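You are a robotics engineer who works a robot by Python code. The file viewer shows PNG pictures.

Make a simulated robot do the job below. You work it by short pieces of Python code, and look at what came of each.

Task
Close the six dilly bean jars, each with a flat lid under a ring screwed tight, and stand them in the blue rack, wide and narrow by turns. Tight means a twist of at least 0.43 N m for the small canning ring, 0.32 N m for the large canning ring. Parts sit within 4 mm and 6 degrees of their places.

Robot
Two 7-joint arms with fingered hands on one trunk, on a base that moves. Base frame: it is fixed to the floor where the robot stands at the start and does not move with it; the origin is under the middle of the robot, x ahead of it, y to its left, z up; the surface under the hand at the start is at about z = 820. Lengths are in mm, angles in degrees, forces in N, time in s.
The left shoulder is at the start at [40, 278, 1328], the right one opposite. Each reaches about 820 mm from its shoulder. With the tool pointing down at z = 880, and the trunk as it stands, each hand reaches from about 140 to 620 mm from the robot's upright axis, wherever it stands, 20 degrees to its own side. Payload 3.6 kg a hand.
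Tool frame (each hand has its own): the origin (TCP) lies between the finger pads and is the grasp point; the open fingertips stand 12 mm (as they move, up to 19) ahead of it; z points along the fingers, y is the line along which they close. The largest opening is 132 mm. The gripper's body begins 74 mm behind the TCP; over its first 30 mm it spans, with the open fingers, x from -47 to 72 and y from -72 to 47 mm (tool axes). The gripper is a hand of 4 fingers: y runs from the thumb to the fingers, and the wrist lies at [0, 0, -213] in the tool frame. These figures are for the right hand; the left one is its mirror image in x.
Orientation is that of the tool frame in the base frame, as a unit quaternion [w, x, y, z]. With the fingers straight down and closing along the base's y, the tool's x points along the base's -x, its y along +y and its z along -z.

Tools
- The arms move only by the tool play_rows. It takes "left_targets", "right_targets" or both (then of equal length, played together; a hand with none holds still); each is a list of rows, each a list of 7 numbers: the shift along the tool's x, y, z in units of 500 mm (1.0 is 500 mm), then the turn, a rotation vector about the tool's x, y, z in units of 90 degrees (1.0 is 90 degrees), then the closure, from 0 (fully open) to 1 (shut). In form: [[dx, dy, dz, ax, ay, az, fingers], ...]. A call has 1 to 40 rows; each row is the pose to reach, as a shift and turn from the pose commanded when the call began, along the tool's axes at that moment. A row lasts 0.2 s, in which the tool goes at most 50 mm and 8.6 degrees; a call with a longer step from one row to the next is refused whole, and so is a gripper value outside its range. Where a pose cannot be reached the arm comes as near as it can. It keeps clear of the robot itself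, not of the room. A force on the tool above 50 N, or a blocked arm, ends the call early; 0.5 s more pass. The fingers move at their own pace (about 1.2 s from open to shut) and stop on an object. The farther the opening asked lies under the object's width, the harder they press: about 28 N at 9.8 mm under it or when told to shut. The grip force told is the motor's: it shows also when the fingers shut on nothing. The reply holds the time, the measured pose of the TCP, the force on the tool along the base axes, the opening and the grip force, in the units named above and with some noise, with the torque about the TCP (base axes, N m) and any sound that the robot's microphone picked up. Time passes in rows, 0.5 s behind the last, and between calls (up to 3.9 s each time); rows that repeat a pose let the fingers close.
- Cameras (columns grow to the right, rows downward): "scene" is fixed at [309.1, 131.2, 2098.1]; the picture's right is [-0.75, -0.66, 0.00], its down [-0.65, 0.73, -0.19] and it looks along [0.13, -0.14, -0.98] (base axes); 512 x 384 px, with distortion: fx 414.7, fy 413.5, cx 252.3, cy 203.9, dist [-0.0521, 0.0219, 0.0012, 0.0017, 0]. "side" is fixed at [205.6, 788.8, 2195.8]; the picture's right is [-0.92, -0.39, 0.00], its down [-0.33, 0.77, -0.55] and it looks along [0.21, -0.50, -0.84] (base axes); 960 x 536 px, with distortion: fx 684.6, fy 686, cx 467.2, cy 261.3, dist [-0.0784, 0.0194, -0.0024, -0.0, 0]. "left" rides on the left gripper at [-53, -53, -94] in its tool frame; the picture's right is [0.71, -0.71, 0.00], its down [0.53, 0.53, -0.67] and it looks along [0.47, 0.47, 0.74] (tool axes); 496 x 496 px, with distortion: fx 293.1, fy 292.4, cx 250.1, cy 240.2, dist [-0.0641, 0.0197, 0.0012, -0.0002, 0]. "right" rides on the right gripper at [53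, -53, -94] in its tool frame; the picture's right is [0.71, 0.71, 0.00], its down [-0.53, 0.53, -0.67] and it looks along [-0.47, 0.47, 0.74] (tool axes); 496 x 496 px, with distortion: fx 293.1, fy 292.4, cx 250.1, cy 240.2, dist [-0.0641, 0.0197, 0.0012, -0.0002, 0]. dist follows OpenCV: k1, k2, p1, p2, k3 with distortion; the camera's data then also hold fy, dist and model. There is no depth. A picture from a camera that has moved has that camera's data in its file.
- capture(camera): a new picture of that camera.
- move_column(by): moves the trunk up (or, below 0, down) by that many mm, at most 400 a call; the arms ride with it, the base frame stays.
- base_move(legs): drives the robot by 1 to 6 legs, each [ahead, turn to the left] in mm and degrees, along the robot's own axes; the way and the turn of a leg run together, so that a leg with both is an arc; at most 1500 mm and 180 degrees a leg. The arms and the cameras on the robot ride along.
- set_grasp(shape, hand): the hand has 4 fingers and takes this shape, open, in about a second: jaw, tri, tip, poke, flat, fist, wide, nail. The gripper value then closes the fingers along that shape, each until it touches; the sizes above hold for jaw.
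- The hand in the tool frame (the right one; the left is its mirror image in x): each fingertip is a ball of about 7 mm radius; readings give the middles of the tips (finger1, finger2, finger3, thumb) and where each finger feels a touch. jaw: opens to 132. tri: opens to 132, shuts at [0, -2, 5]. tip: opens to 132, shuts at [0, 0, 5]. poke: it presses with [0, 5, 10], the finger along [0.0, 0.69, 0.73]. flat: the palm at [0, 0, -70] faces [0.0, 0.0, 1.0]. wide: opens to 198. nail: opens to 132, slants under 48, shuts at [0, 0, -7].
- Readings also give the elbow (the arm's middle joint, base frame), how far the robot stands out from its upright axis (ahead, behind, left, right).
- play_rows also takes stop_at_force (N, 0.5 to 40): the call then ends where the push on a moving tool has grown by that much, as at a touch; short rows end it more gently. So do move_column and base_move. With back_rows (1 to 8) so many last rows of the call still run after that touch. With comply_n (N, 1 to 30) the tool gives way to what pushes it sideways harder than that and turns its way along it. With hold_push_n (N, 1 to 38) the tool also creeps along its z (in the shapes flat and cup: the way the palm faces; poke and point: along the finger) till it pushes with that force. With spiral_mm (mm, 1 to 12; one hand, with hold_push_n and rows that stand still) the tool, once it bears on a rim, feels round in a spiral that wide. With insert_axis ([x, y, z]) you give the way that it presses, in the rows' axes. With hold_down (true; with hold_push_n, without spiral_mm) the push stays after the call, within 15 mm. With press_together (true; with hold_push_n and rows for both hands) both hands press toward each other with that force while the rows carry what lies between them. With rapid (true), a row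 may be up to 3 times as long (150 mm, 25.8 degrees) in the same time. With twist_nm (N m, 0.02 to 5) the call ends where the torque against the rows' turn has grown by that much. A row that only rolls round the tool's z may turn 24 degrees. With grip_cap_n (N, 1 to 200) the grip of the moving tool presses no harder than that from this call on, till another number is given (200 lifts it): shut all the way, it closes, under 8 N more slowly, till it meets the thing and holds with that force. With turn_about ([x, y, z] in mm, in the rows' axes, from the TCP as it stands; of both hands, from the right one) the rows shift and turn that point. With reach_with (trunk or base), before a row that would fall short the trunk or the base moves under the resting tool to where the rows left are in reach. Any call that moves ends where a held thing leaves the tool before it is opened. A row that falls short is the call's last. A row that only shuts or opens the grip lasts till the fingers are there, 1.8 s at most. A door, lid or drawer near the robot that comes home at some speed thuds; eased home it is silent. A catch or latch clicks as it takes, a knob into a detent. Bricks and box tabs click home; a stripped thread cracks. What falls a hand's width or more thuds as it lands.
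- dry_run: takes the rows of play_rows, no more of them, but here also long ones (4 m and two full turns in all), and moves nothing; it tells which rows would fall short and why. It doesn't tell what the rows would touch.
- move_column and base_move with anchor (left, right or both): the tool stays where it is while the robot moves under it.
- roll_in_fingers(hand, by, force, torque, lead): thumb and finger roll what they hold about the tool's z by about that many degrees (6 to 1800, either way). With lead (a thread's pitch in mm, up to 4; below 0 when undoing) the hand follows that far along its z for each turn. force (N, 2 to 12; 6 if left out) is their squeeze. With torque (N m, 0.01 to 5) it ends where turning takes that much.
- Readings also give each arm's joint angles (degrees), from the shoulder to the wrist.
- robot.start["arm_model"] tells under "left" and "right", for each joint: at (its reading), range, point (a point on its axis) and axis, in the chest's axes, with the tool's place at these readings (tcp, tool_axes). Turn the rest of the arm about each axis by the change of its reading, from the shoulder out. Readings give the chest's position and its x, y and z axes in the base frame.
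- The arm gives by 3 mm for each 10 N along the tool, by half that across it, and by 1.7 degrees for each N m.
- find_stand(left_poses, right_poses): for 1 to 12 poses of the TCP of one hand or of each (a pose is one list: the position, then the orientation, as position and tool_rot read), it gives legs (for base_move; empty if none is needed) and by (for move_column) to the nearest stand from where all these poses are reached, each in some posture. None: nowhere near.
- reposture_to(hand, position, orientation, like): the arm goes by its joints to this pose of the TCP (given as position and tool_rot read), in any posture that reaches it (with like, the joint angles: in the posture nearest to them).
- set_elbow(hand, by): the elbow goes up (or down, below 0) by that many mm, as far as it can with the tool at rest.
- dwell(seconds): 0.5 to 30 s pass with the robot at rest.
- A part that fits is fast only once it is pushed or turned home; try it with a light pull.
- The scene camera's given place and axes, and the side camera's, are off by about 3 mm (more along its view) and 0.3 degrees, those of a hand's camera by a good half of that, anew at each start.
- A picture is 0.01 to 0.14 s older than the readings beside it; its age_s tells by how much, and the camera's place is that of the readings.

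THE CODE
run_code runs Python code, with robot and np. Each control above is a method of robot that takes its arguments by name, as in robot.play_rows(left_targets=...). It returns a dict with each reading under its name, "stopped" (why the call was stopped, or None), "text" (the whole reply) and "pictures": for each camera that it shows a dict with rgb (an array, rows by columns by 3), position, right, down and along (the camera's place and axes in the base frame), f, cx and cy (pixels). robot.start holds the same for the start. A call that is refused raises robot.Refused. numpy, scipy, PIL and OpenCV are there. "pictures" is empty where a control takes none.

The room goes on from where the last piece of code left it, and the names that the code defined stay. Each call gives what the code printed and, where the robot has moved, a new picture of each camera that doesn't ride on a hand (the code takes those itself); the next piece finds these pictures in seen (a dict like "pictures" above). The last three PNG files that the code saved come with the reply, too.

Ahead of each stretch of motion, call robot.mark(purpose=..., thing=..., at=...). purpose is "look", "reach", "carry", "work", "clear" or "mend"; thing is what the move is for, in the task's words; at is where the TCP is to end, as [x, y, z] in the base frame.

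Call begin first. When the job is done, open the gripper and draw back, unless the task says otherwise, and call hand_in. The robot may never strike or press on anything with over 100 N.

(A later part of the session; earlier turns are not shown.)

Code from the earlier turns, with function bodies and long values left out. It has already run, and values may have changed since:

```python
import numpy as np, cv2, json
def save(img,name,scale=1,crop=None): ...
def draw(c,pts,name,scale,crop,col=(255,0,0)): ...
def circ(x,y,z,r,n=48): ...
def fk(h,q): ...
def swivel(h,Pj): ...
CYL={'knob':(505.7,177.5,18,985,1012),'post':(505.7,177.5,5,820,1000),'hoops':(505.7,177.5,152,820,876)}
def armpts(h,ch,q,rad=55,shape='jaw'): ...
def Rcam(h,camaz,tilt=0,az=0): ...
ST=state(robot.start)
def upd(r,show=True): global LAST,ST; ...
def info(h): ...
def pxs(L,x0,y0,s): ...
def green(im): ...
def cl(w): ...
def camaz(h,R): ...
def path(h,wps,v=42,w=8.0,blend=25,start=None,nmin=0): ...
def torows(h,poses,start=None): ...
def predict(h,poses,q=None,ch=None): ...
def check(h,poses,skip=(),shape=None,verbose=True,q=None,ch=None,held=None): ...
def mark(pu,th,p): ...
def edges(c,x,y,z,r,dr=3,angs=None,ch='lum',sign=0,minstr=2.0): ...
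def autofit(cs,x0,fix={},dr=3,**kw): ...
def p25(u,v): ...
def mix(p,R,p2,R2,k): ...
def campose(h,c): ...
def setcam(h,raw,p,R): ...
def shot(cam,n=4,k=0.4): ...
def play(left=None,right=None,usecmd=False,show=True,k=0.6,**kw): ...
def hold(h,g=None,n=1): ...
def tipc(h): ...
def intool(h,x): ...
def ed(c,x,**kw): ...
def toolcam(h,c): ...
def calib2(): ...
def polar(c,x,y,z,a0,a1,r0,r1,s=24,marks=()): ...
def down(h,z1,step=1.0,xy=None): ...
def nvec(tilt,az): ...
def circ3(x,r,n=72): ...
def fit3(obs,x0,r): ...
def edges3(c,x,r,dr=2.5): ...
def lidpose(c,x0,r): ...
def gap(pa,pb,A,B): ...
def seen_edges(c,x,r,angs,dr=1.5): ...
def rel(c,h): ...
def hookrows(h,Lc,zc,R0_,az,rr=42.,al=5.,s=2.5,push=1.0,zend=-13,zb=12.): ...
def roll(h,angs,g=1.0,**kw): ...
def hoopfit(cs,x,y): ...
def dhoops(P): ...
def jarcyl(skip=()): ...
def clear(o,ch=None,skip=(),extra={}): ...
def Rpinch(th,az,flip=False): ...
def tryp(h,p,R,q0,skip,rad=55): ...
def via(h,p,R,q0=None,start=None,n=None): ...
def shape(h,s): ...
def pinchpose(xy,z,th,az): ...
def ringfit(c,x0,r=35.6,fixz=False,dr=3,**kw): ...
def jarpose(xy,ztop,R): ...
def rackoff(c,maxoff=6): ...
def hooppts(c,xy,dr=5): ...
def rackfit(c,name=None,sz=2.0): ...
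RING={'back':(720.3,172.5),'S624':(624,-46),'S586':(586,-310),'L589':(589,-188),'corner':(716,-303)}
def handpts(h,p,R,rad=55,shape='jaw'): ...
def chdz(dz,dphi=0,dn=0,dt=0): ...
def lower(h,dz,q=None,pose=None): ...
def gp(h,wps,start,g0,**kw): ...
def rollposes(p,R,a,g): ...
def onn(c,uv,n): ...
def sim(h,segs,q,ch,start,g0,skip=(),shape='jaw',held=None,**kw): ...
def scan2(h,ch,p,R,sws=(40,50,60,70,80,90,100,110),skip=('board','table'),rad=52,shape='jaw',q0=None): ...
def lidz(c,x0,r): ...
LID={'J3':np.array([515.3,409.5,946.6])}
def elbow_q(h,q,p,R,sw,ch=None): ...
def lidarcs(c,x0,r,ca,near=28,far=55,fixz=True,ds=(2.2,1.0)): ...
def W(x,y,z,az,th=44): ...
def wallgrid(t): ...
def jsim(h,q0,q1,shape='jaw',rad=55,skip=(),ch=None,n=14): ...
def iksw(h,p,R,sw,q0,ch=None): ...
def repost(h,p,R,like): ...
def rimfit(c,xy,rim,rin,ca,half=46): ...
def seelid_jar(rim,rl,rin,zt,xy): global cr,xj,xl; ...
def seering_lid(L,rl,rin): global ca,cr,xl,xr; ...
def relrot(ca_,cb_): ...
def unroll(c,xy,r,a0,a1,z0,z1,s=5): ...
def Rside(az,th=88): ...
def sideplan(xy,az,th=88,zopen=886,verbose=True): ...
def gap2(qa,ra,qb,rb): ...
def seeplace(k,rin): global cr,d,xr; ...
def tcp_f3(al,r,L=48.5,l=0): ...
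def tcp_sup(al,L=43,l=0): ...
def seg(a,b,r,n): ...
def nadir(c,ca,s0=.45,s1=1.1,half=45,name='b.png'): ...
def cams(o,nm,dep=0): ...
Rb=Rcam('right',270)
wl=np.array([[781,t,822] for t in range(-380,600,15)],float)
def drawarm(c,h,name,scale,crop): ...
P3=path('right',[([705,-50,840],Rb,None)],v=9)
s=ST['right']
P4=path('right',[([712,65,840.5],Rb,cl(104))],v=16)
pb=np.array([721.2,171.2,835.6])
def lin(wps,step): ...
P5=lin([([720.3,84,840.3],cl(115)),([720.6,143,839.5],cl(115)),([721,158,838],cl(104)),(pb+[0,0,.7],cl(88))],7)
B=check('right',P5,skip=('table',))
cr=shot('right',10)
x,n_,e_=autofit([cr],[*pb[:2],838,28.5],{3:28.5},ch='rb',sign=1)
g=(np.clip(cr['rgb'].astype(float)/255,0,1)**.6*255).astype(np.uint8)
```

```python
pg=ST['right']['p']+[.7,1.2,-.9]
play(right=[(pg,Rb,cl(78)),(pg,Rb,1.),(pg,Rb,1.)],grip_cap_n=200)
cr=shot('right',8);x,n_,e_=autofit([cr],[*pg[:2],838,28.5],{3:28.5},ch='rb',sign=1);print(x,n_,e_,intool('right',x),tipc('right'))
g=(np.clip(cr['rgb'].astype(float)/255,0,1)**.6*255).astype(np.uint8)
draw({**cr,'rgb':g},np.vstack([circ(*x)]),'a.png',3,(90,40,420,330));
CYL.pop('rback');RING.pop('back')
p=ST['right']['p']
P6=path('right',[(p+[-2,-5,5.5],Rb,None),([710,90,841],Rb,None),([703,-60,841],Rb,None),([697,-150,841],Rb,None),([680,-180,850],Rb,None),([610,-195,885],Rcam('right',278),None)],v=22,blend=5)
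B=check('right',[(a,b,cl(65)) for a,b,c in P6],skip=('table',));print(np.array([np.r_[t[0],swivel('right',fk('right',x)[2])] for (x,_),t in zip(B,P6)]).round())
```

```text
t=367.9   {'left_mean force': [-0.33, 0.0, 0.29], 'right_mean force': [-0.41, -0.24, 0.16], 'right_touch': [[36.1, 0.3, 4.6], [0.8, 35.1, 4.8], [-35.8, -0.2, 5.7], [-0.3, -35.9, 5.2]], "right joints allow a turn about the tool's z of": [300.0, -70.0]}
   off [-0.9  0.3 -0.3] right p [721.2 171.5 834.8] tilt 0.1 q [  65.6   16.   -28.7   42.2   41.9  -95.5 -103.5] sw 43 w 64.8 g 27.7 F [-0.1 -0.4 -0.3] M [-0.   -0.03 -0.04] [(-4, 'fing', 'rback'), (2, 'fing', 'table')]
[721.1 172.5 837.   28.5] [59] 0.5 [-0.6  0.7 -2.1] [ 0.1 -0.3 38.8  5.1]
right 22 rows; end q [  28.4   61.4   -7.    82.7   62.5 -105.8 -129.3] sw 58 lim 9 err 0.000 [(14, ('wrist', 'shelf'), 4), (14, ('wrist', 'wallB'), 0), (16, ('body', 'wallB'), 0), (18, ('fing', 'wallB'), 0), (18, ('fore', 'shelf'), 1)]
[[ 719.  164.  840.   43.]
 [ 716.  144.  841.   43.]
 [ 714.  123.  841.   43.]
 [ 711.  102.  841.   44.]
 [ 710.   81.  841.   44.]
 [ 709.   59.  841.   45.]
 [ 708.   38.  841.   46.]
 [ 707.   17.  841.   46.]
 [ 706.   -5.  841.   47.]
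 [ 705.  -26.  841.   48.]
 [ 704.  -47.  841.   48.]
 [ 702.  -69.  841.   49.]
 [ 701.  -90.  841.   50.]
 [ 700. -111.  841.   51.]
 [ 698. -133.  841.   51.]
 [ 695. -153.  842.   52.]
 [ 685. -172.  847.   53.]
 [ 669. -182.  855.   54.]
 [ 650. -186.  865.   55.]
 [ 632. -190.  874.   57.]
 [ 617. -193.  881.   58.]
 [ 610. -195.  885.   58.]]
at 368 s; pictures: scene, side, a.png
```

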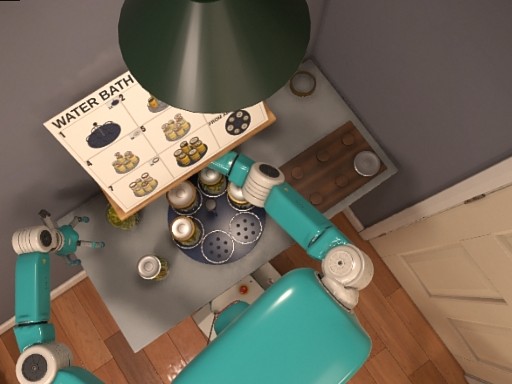

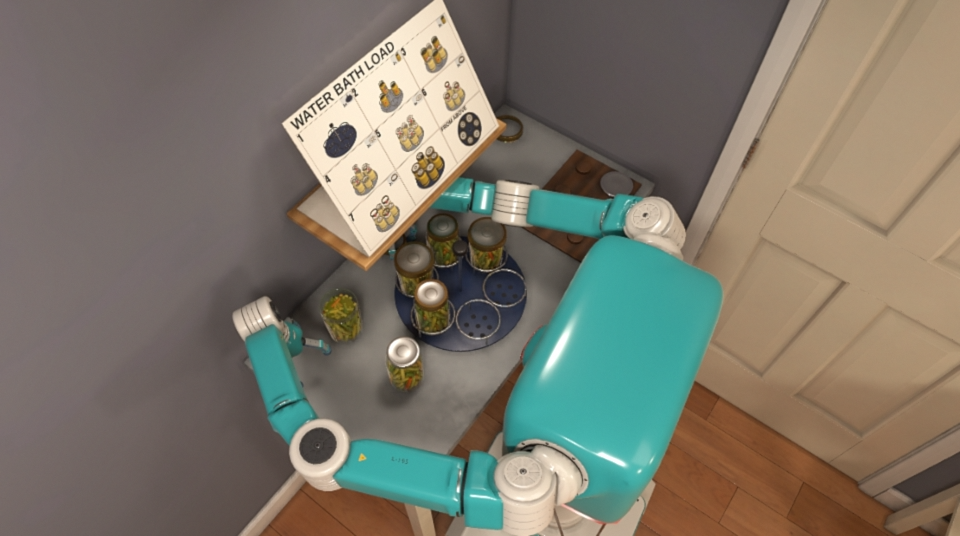

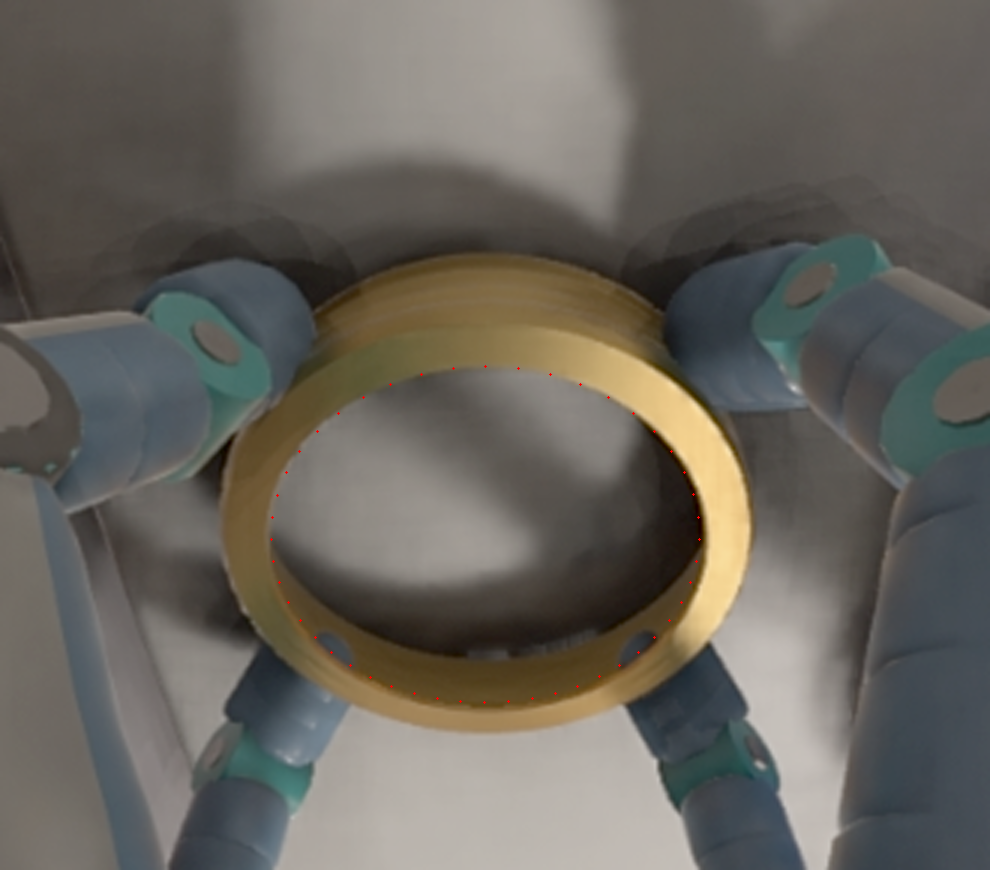

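```python
mark('carry','small canning ring',[*LID['J4'][:2],950])
r=play(right=P6)
assert not r['stopped']
chU=chdz(90)
print([(round(a),b,d) for a,b,d in clear(armpts('right',chU,ST['right']['q'],40),chU,extra=jarcyl())[:4]])
r=upd(robot.move_column(by=90));info('right');info('left');print(ST['ch'][0],ST['stand'])
cz=385
T3=path('right',[([490,-125,975],Rcam('right',288),None),([422,30,980],Rcam('right',300),None),([400,180,980],Rcam('right',320),None),([416,325,986],Rcam('right',352),None),([*LID['J4'][:2],980],Rcam('right',cz),None)],blend=16)
B=check('right',[(a,b,cl(65)) for a,b,c in T3]);print(gap(None,None,[(ST['left']['q'],0)],B))
print(np.array([np.r_[x,swivel('right',fk('right',x)[2])] for x,_ in B]).round()[::2])
```

```text
t=372.9   {'right_touch': [[35.1, -0.4, 4.5], [-0.2, 35.2, 4.6], [-36.1, -0.3, 5.3], [-0.2, -35.4, 5.4]], "right joints allow a turn about the tool's z of": [300.0, -40.0]}
   off [1.8 1.8 1.3] right p [ 611.1 -193.9  885.8] tilt 0.0 q [  29.7   65.8  -13.1   83.    68.2 -101.8 -127.1] sw 65 w 64.9 g 28.0 F [ 0.  -0.2  0.6] M [-0.01  0.01 -0.01] [(54, 'fing', 'table'), (73, 'wrist', 'shelf')]
[(76, 'body', 'shelf'), (80, 'elbow', 'wallR'), (85, 'wrist', 'shelf'), (90, 'wrist', 'chart')]
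t=374.6   {'right_touch': [[34.9, 0.1, 5.2], [0.3, 35.1, 5.1], [-36.1, 0.0, 5.3], [0.1, -36.1, 5.2]]}
right p [ 612.4 -194.8  974.1] tilt 0.0 q [  31.7   68.8  -20.2   81.5   72.4  -97.9 -126.4] sw 71 w 64.9 g 28.7 F [ 0.1 -0.4  0.2] M [-0.02  0.    0.  ] [(78, 'elbow', 'wallR'), (78, 'body', 'shelf')]
left p [ 648.4  546.2 1001.7] tilt 10.1 q [ 80.1  36.4 -71.7  55.6 -83.2  82.4 -19.7] sw 90 w 107.1 g 0.1 F [-0.4  0.8 -0.3] M [-0.01 -0.02 -0.02] [(33, 'cam', 'wallB'), (79, 'fing', 'J5')]
[  93.5  277.3 1234.7] (np.float64(90.08422118694538), np.float64(276.0271781784205), 8.15, -76.89999999999986)
right 21 rows; end q [  76.9    2.9  -63.6   75.8   70.4  -97.3 -158.8] sw 71 lim 2 err 0.000 [(18, ('fing', 'J4'), 20), (20, ('fing', 'J6'), 8), (21, ('fing', 'J1'), 13), (29, ('fing', 'knob'), 11), (33, ('cam', 'shelf'), 17)]
71
[[  28.   70.  -19.   87.   74.  -98. -124.   73.]
 [  16.   75.  -13.  108.   78.  -96. -117.   78.]
 [  12.   76.  -13.  124.   78.  -97. -107.   79.]
 [  22.   68.  -22.  135.   75. -103.  -96.   73.]
 [  33.   55.  -34.  139.   73. -111.  -87.   65.]
 [  46.   42.  -48.  136.   71. -112.  -84.   63.]
 [  54.   30.  -55.  126.   69. -112.  -91.   61.]
 [  62.   20.  -59.  113.   69. -109. -106.   63.]
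 [  68.   12.  -61.  100.   69. -105. -124.   66.]
 [  74.    7.  -63.   85.   70. -100. -146.   69.]
 [  77.    3.  -64.   76.   70.  -97. -159.   71.]]
at 375 s; pictures: scene, side
```

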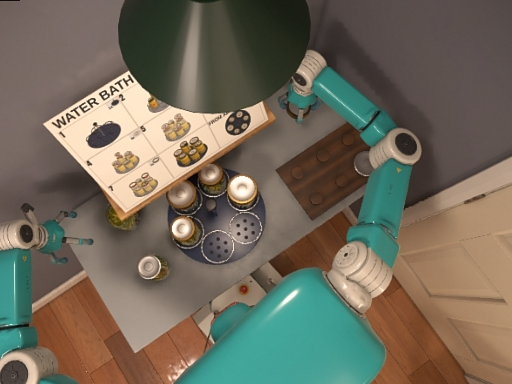

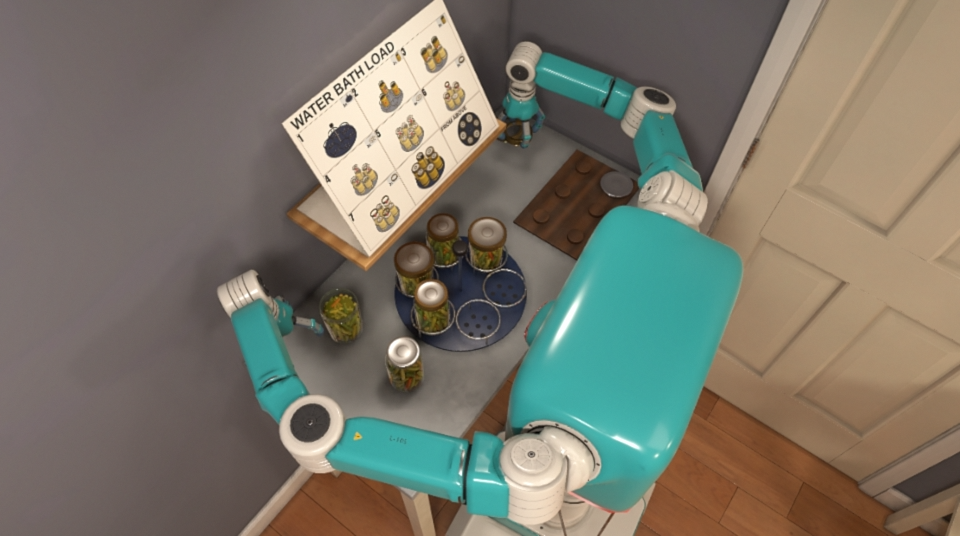

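```python
Rs=Rcam('right',cz)
T3=path('right',[([490,-125,975],Rcam('right',288),None),([422,30,982],Rcam('right',300),None),([400,180,982],Rcam('right',320),None),([416,325,988],Rcam('right',352),None),([LID['J4'][0]-3,LID['J4'][1]-6,982],Rcam('right',cz-2),None),([*LID['J4'][:2],973],Rs,None)],blend=13)
B=check('right',[(a,b,cl(65)) for a,b,c in T3]);print(np.array([t[0] for t in T3]).round()[-5:])
r=play(right=T3)
cr=shot('right',10);ca=camaz('right',ST['right']['R']);p=ST['right']['p']
xr,n_,e_=autofit([cr],[*(p+[0,0,3.3]),28.8],{3:28.8},ch='rb',sign=1);print('ring',xr,n_,e_,intool('right',xr),tipc('right'))
xl=lidarcs(cr,LID['J4'],33.6,ca,ds=(2.5,1.2,.7),near=25,far=62)
print('button',[autofit([cr],[*xl[:2],947,r_0],{2:947},dr=2.2,sign=sg,minstr=.8) for r_0,sg in((11.1,-1),(14,1))])
draw(cr,np.vstack([circ(*xr),circ(*xl)]),'a.png',3.5,(110,60,400,320))
save(polar(cr,xl[0],xl[1],xl[2],ca-90,ca+270,27,40,s=30),'b.png',1.5)
```

```text
right 21 rows; end q [  76.3    2.8  -64.2   75.4   70.   -96.6 -159. ] sw 71 lim 2 err 0.000 [(11, ('fing', 'J4'), 20), (22, ('fing', 'J6'), 8), (23, ('fing', 'J1'), 13), (29, ('fing', 'knob'), 11), (32, ('cam', 'shelf'), 17)]
[[430. 348. 986.]
 [442. 370. 985.]
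 [455. 392. 983.]
 [464. 409. 980.]
 [469. 418. 973.]]
t=379.3   {'right_touch': [[35.4, 0.1, 5.0], [0.0, 35.2, 5.1], [-36.5, 0.4, 5.1], [-0.5, -36.0, 3.9]], "right joints allow a turn about the tool's z of": [310.0, -10.0]}
   off [ 0.5 -2.  -1.1] right p [469.3 416.4 972.3] tilt 0.2 q [  82.7    5.5  -72.9   76.    79.1  -89.  -156.5] sw 83 w 65.1 g 27.7 F [-0.1  0.3 -0.1] M [ 0.02  0.03 -0.02] [(13, 'fing', 'J4'), (62, 'cam', 'shelf')]
ring [467.9 416.2 974.4  28.8] [50] 0.3 [-0.6  0.3 -2.3] [ 0.1 -0.5 38.7  5.2]
[468.5 416.5 946.3  33.6] [-0.4 -0.4 -0.4  0.8 -0.4 -0.4  1.  -0.4 -0.4 -0.4 -1.3 -1.1  0.5  0.3  0.5 -0.   0.3 -0.   0.2 -0.2 -0.  -0.4 -0.2 -0.2 -0.3 -0.2  0.2 -0.1 -0.1 -0.1  0.
  0. ]
button [(array([468.3, 416.9, 947. ,  11.3]), [50], 0.4), (array([468.2, 416.7, 947. ,  14.1]), [39], 0.4)]
at 379 s; pictures: scene, side, a.png, b.png
```

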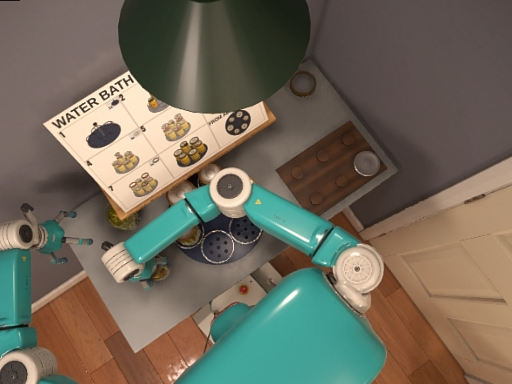

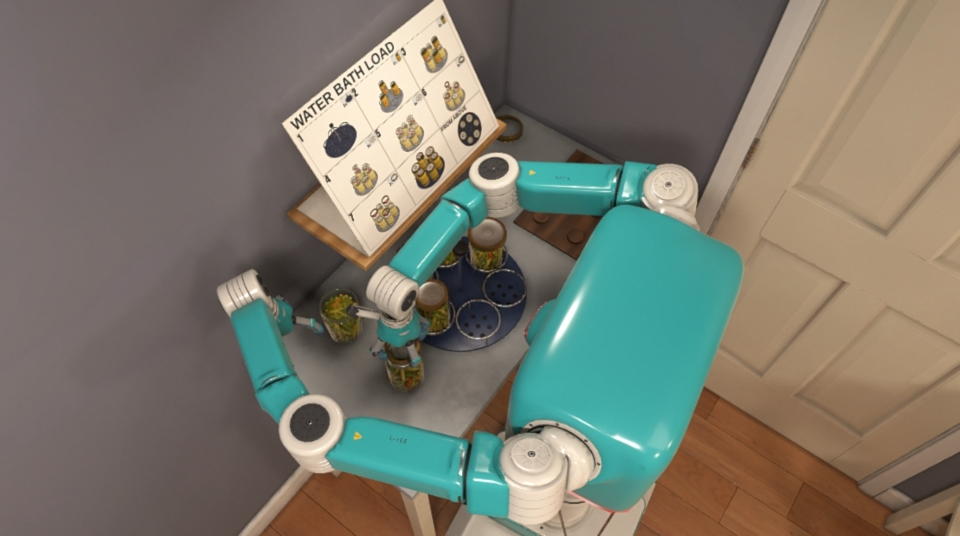

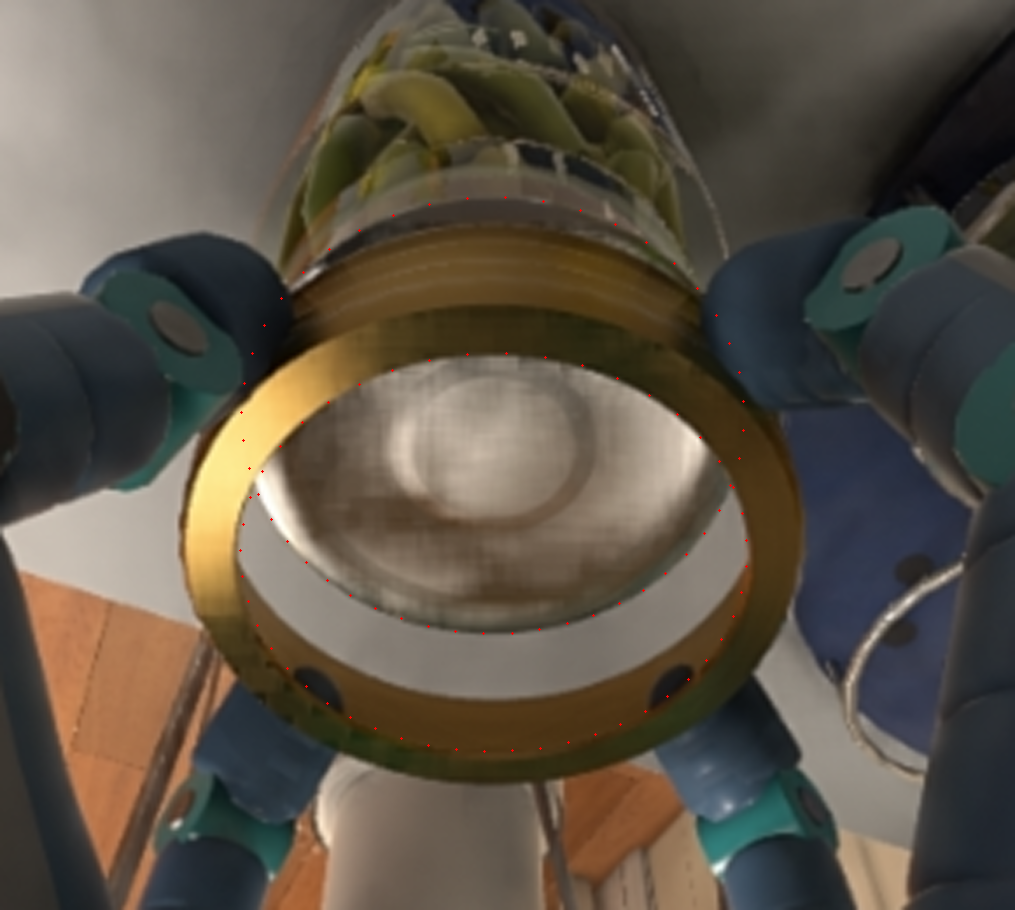

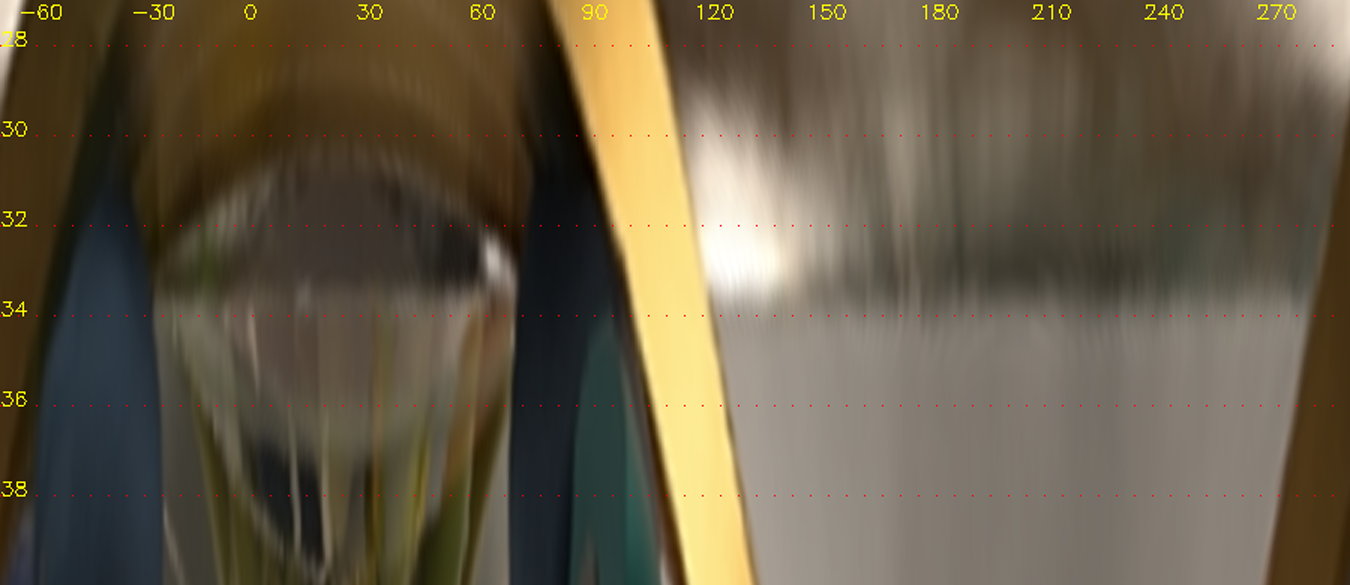

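```python
p=ST['right']['p'].copy();xy=p[:2]+[.4,.6]
play(right=[(np.r_[xy,z],Rs,1.) for z in (968.5,965,963.2,963.2)])
cr=shot('right',12);ca=camaz('right',ST['right']['R']);p=ST['right']['p']
rc=p.copy();print(p)
xl=lidarcs(cr,[468.4,416.6,946.3],33.6,ca,ds=(1.2,.7),near=1,far=75)
print('button',[autofit([cr],[*xl[:2],947,r_0],{2:947},dr=2.2,sign=sg,minstr=.8) for r_0,sg in((11.1,-1),(14,1))])
save(np.vstack([polar(cr,rc[0],rc[1],p[2]-12.8,ca+80,ca+280,27,39,s=30),polar(cr,rc[0],rc[1],p[2]-12.8,ca-60,ca+60,31,43,s=30)]),'b.png',1.3)
im=nadir(cr,ca,.15,.9,name='c.png')
```

```text
t=380.6   {'right_touch': [[34.6, 0.7, 4.8], [0.4, 34.5, 4.6], [-35.6, 0.2, 4.3], [0.3, -35.6, 4.8]], "right joints allow a turn about the tool's z of": [300.0, -10.0]}
   off [0.1 2.4 0.5] right p [469.  418.3 963.5] tilt 0.0 q [  82.1    4.7  -73.5   74.8   78.5  -88.2 -157.3] sw 83 w 65.1 g 27.9 F [-0.3  0.3 -0.4] M [ 0.03 -0.    0.  ] [(4, 'fing', 'J4'), (61, 'fore0', 'shelf')]
[468.6 418.8 963.5]
[468.8 416.2 946.3  33.6] [-0.   0.2  1.1 -0.2 -0.  -0.   0.4 -0.   0.4  0.  -0.2 -0.3  0.  -0.2  0.2 -0.5  0.  -0.1 -0.3 -0.1  0.  -0.1 -0.1  1.3  1.3  0.   0. ]
button [(array([469. , 415.9, 947. ,  10.7]), [47], 0.4), (array([469. , 416.2, 947. ,  13.9]), [48], 0.2)]
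at 381 s; pictures: scene, side, b.png, c.png
```

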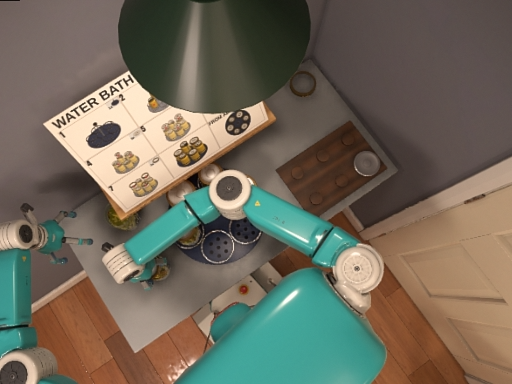

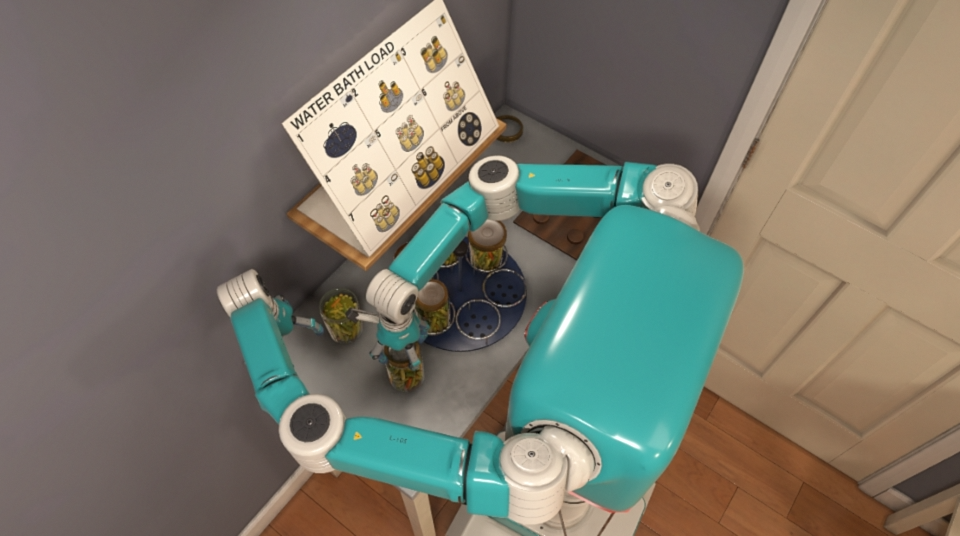

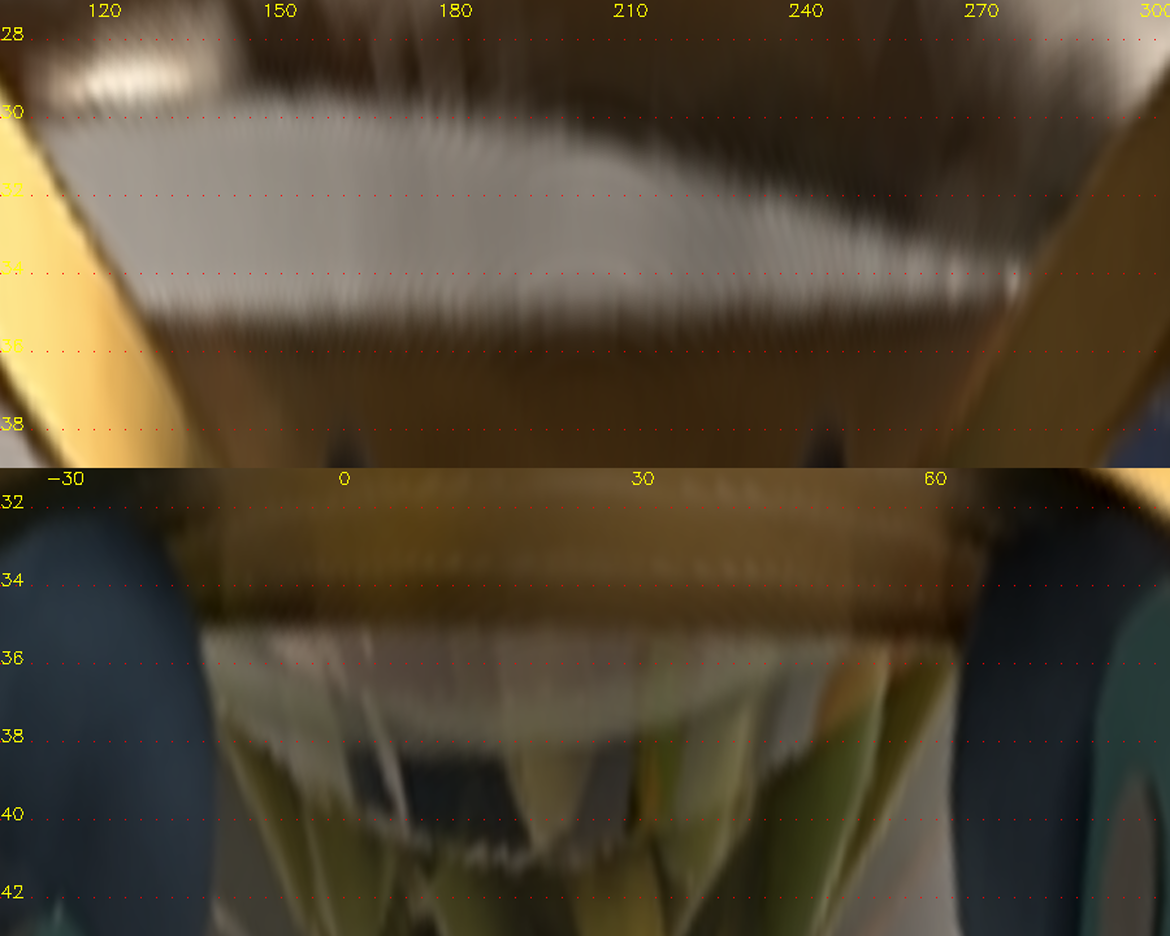

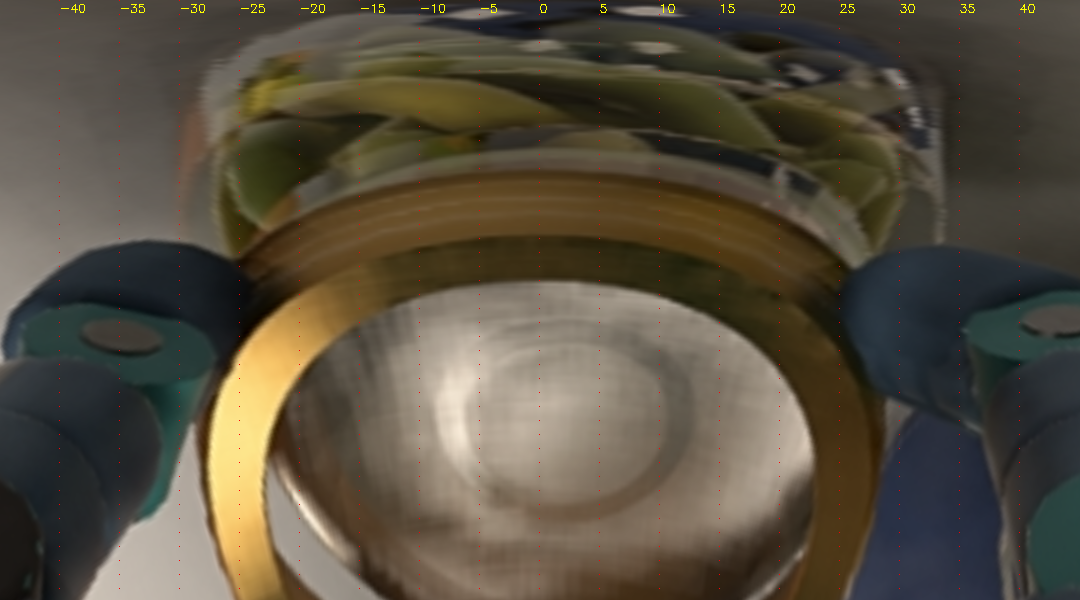

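```python
p=ST['right']['p'].copy();xy=p[:2]+[1.0,-2.4]
play(right=[(np.r_[xy,p[2]-.6],Rs,1.)]*2)
def ringcheck(L,rl,zb,rr=(27,39),ro=(31,43)):
    global cr,xl,ca
    cr=shot('right',12);ca=camaz('right',ST['right']['R']);p=ST['right']['p'];print('tcp',p)
    xl=lidarcs(cr,L,rl,ca,ds=(1.5,.7),near=1,far=72)
    print('button',[autofit([cr],[*xl[:2],L[2]+.7,r_0],{2:L[2]+.7},dr=2.2,sign=sg,minstr=.8) for r_0,sg in((11.1,-1),(14,1))])
    save(np.vstack([polar(cr,p[0],p[1],p[2]-zb,ca+80,ca+280,*rr,s=30),polar(cr,p[0],p[1],p[2]-zb,ca-60,ca+60,*ro,s=30)]),'b.png',1.3)
    nadir(cr,ca,.15,.9,name='c.png')
ringcheck([468.9,416.2,946.3],33.6,12.8)
```

```text
t=381.5   {'right_touch': [[34.8, 0.2, 5.4], [-0.1, 35.3, 5.2], [-35.9, 0.2, 5.2], [-0.2, -36.1, 4.8]], "right joints allow a turn about the tool's z of": [310.0, -10.0]}
   off [0.9 1.  1.7] right p [470.1 417.  963.9] tilt 0.1 q [  82.     5.1  -73.5   74.9   78.5  -88.2 -157.2] sw 83 w 65.1 g 27.7 F [ 0.3  0.1 -0.7] M [-0.01 -0.01 -0.01] [(4, 'fing', 'J4'), (60, 'fore0', 'shelf')]
tcp [470.4 417.  964.2]
[467.5 416.2 946.3  33.6] [-1.1  0.2  0.   0.8 -0.3 -0.3  0.4  0.8 -0.6 -0.  -0.3 -0.1 -0.2 -0.2 -0.3 -0.3 -0.2 -0.2 -0.3  0.3  0.2  0.2  0.3  0.1  0.3  0.   0. ]
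button [(array([468. , 416.1, 947. ,  10.9]), [47], 0.2), (array([468. , 416.1, 947. ,  14.1]), [48], 0.3)]
at 382 s; pictures: scene, side, b.png, c.png
```

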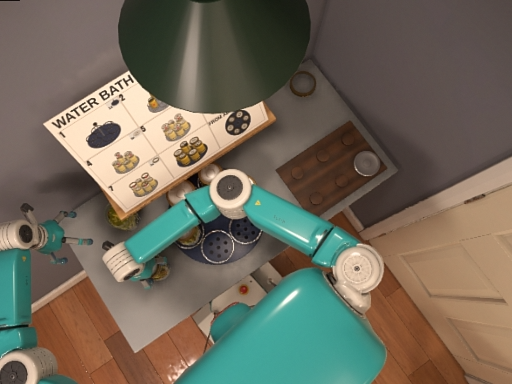

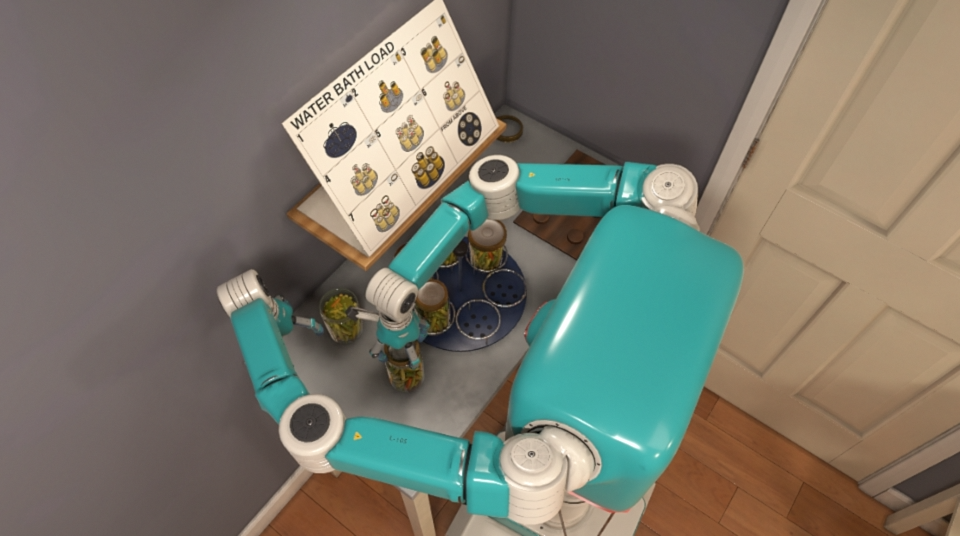

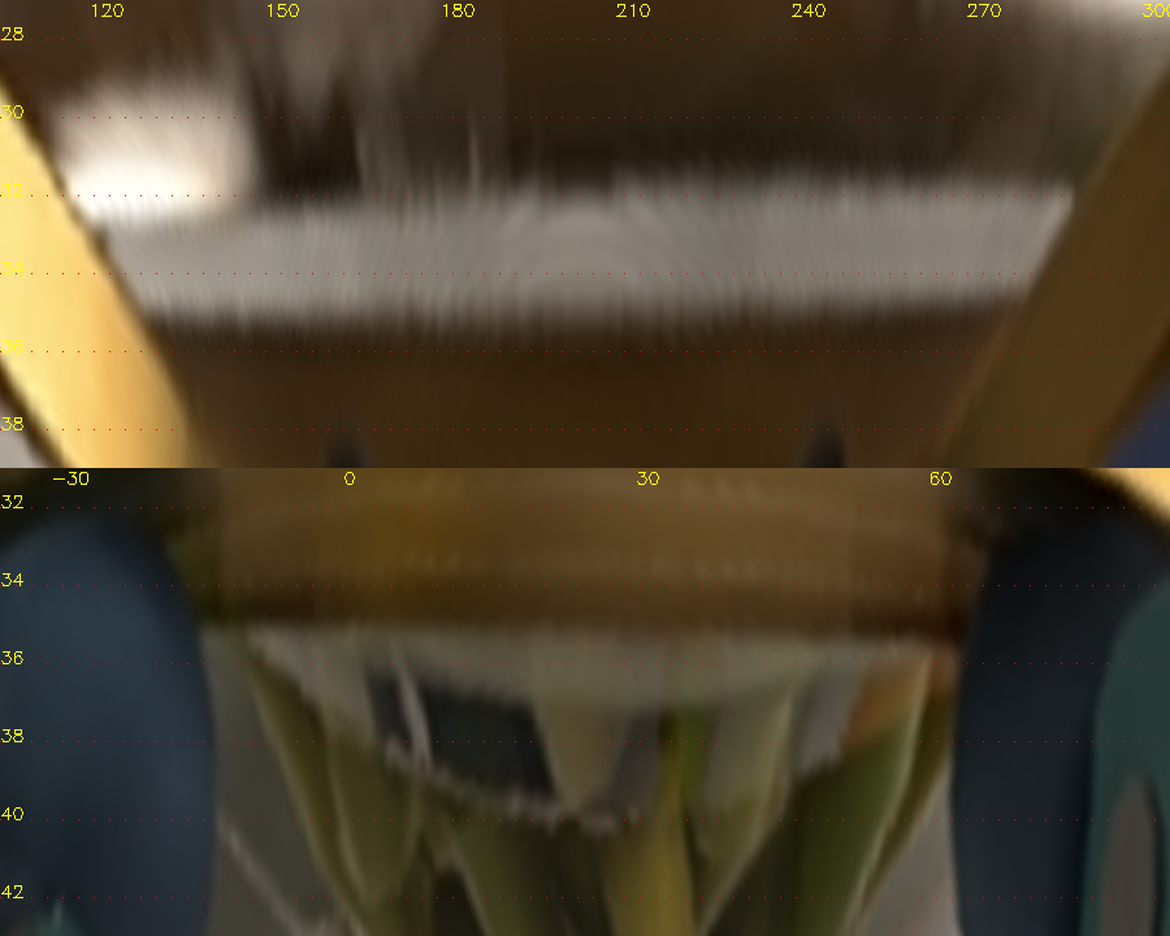

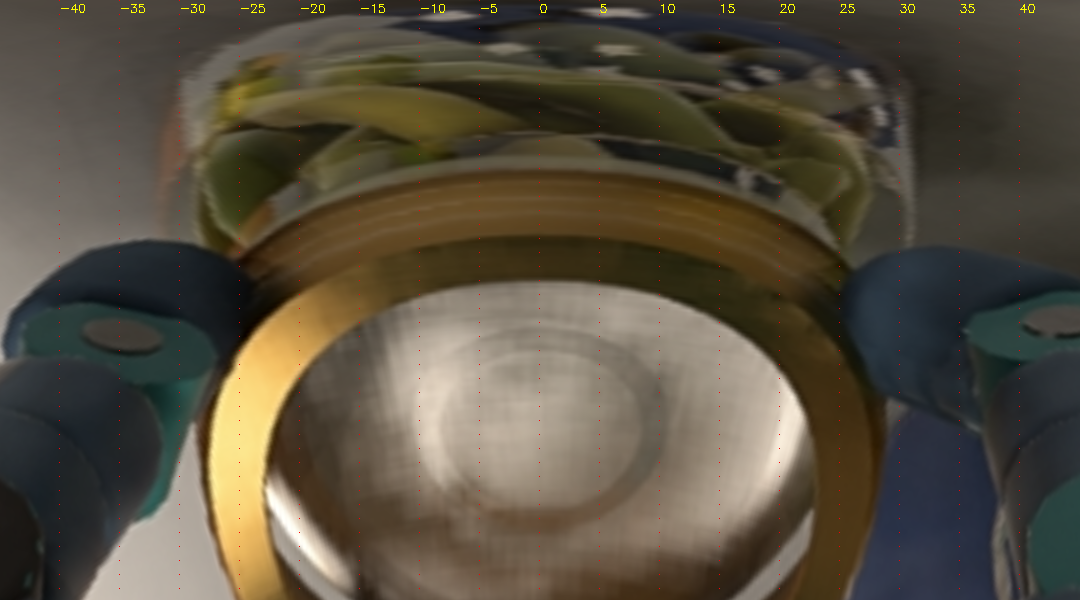

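```python
p=ST['right']['p'].copy();xy=p[:2]+[-1.1,-.45]
rows=[(np.r_[xy,z],Rs,1.) for z in np.arange(p[2]-.6,944,-1.3)]
play(right=rows,stop_at_force=7)
cr=shot('right',8);save(cr['rgb'],'a.png',3.5,(110,60,400,320));print(ST['right']['p'],tipc('right'));im=nadir(cr,camaz('right',ST['right']['R']),.15,1.0,name='c.png')
```

```text
t=385.1 STOP: stopped in row 15 (right hand): the force on the tool changed by as much as was asked; the commanded pose now lies on the row's line, as far along as the tool got {'right_touch': [[34.6, -0.8, 5.1], [0.0, 34.8, 5.1], [-35.9, -0.5, 3.3], [-0.4, -36.0, 5.2]], "right joints allow a turn about the tool's z of": [290.0, -10.0], 'stopped in row 15 (right hand)': "the force on the tool changed by as much as was asked; the commanded pose now lies on the row's line, as far along as the tool got"}
   off [ 0.9 -0.8  5.9] right p [470.2 415.7 950. ] tilt 0.1 q [  80.7    4.8  -74.4   74.6   77.5  -87.2 -157.8] sw 82 w 65.3 g 28.8 F [-0.7 -1.9  2.5] M [-0.    0.04  0.02] [(-9, 'fing', 'J4'), (57, 'fore0', 'shelf')]
[469.4 415.7 949.9] [-0.1 -0.4 39.1  5.3]
at 385 s; pictures: scene, side, a.png, c.png
```

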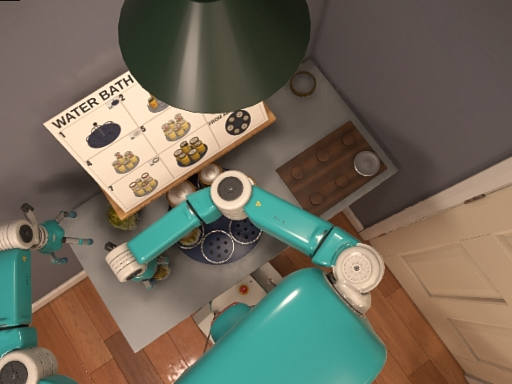

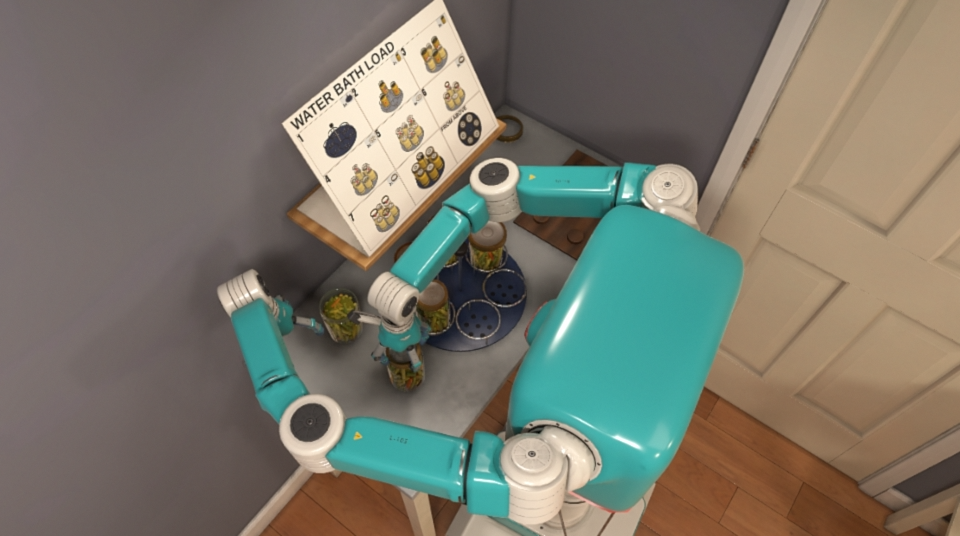

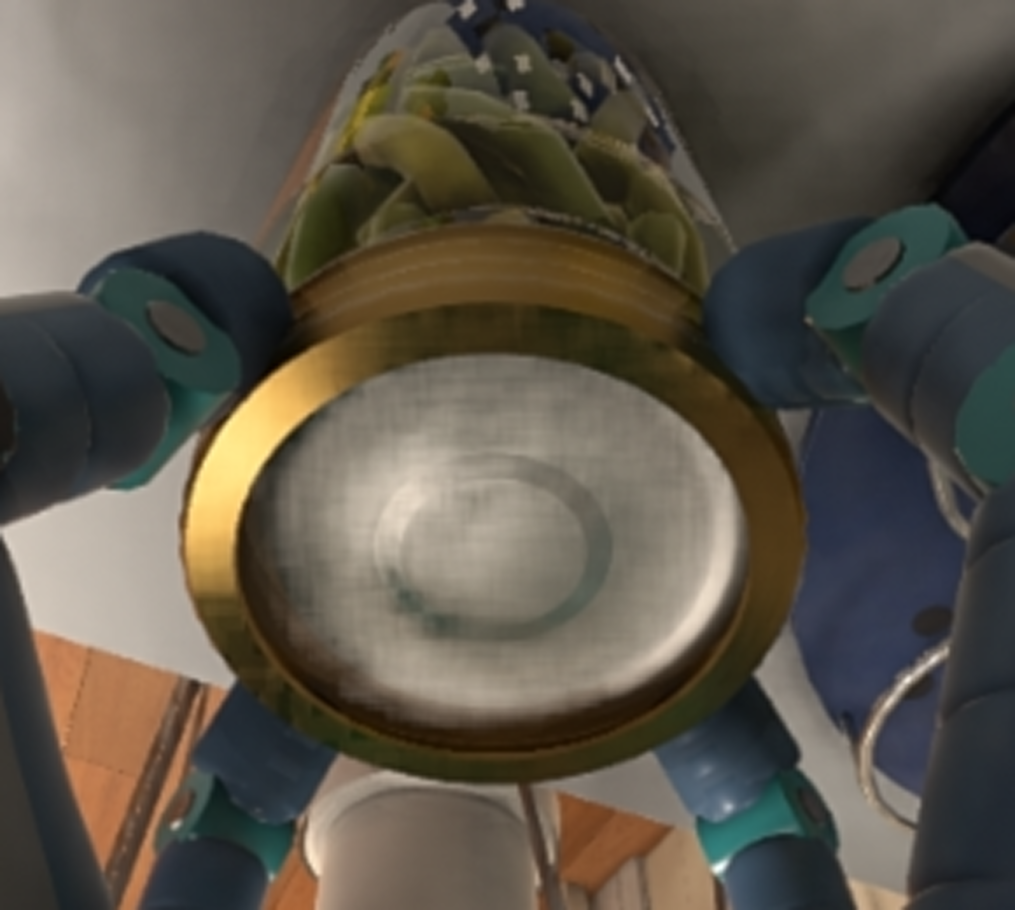

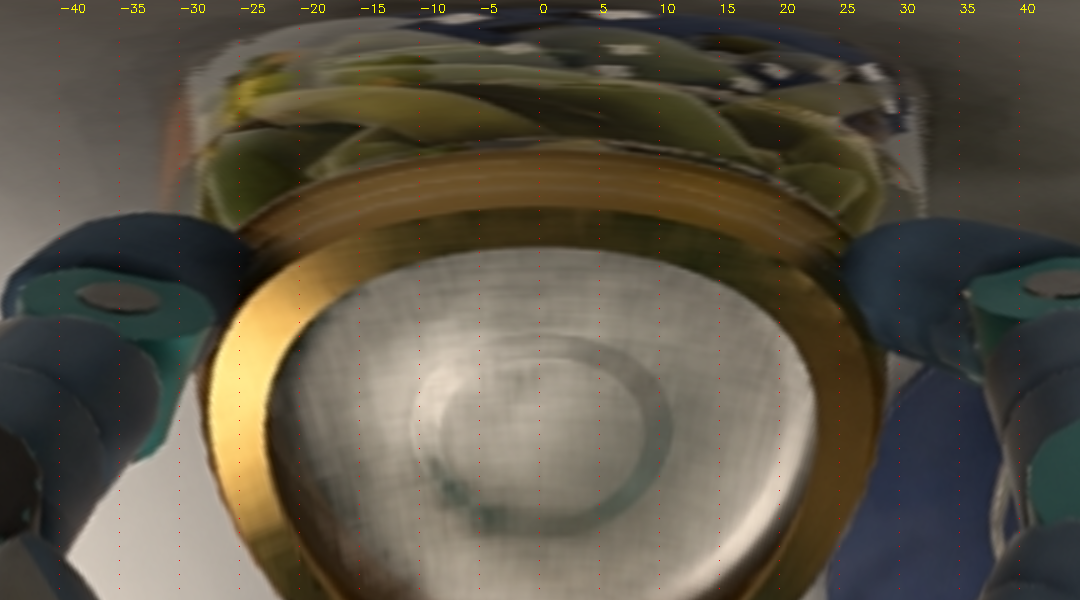

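```python
B=check('right',rollposes(ST['right']['p'],ST['right']['R'],320,cl(65)),skip=('J4',));gp_=gap(None,None,[(ST['left']['q'],0)],B);print(gp_)
assert gp_>40
mark('work','small canning ring',ST['right']['p']-[0,0,5])
r=roll('right',np.r_[np.arange(12,241,12),np.arange(248,305,7)],hold_push_n=9,twist_nm=0.14)
c0=shot('right',8);save(c0['rgb'],'a.png',4,(130,70,380,310));print(ST['right']['R'][:,2].round(4).tolist(),camaz('right',ST['right']['R']))
```

```text
right 27 rows; end q [  56.2  -10.9  -41.3   73.2   34.7 -112.7  144.5] sw 33 lim 2 err 0.000 [(40, ('cam', 'shelf'), 3), (45, ('fing', 'J1'), 11), (54, ('fore0', 'shelf'), 5), (61, ('fore0', 'chart'), 5), (63, ('fore0', 'knob'), 23)]
68
t=391.2 stopped in row 28 (right hand): the torque grew by the amount asked; the commanded pose is now the measured one | turned 286.7 {}
right p [469.3 416.3 945. ] tilt 0.2 q [  57.3   -9.3  -43.8   73.6   38.  -111.2  113.2] sw 36 w 65.6 g 28.0 F [-0.2  0.1  3. ] M [-0.04  0.02  0.02] [(-10, 'fing', 'J4'), (59, 'fing', 'J1')]
[0.0026, 0.0019, -1.0] 98.61165935284879
at 391 s; pictures: scene, side, a.png
```

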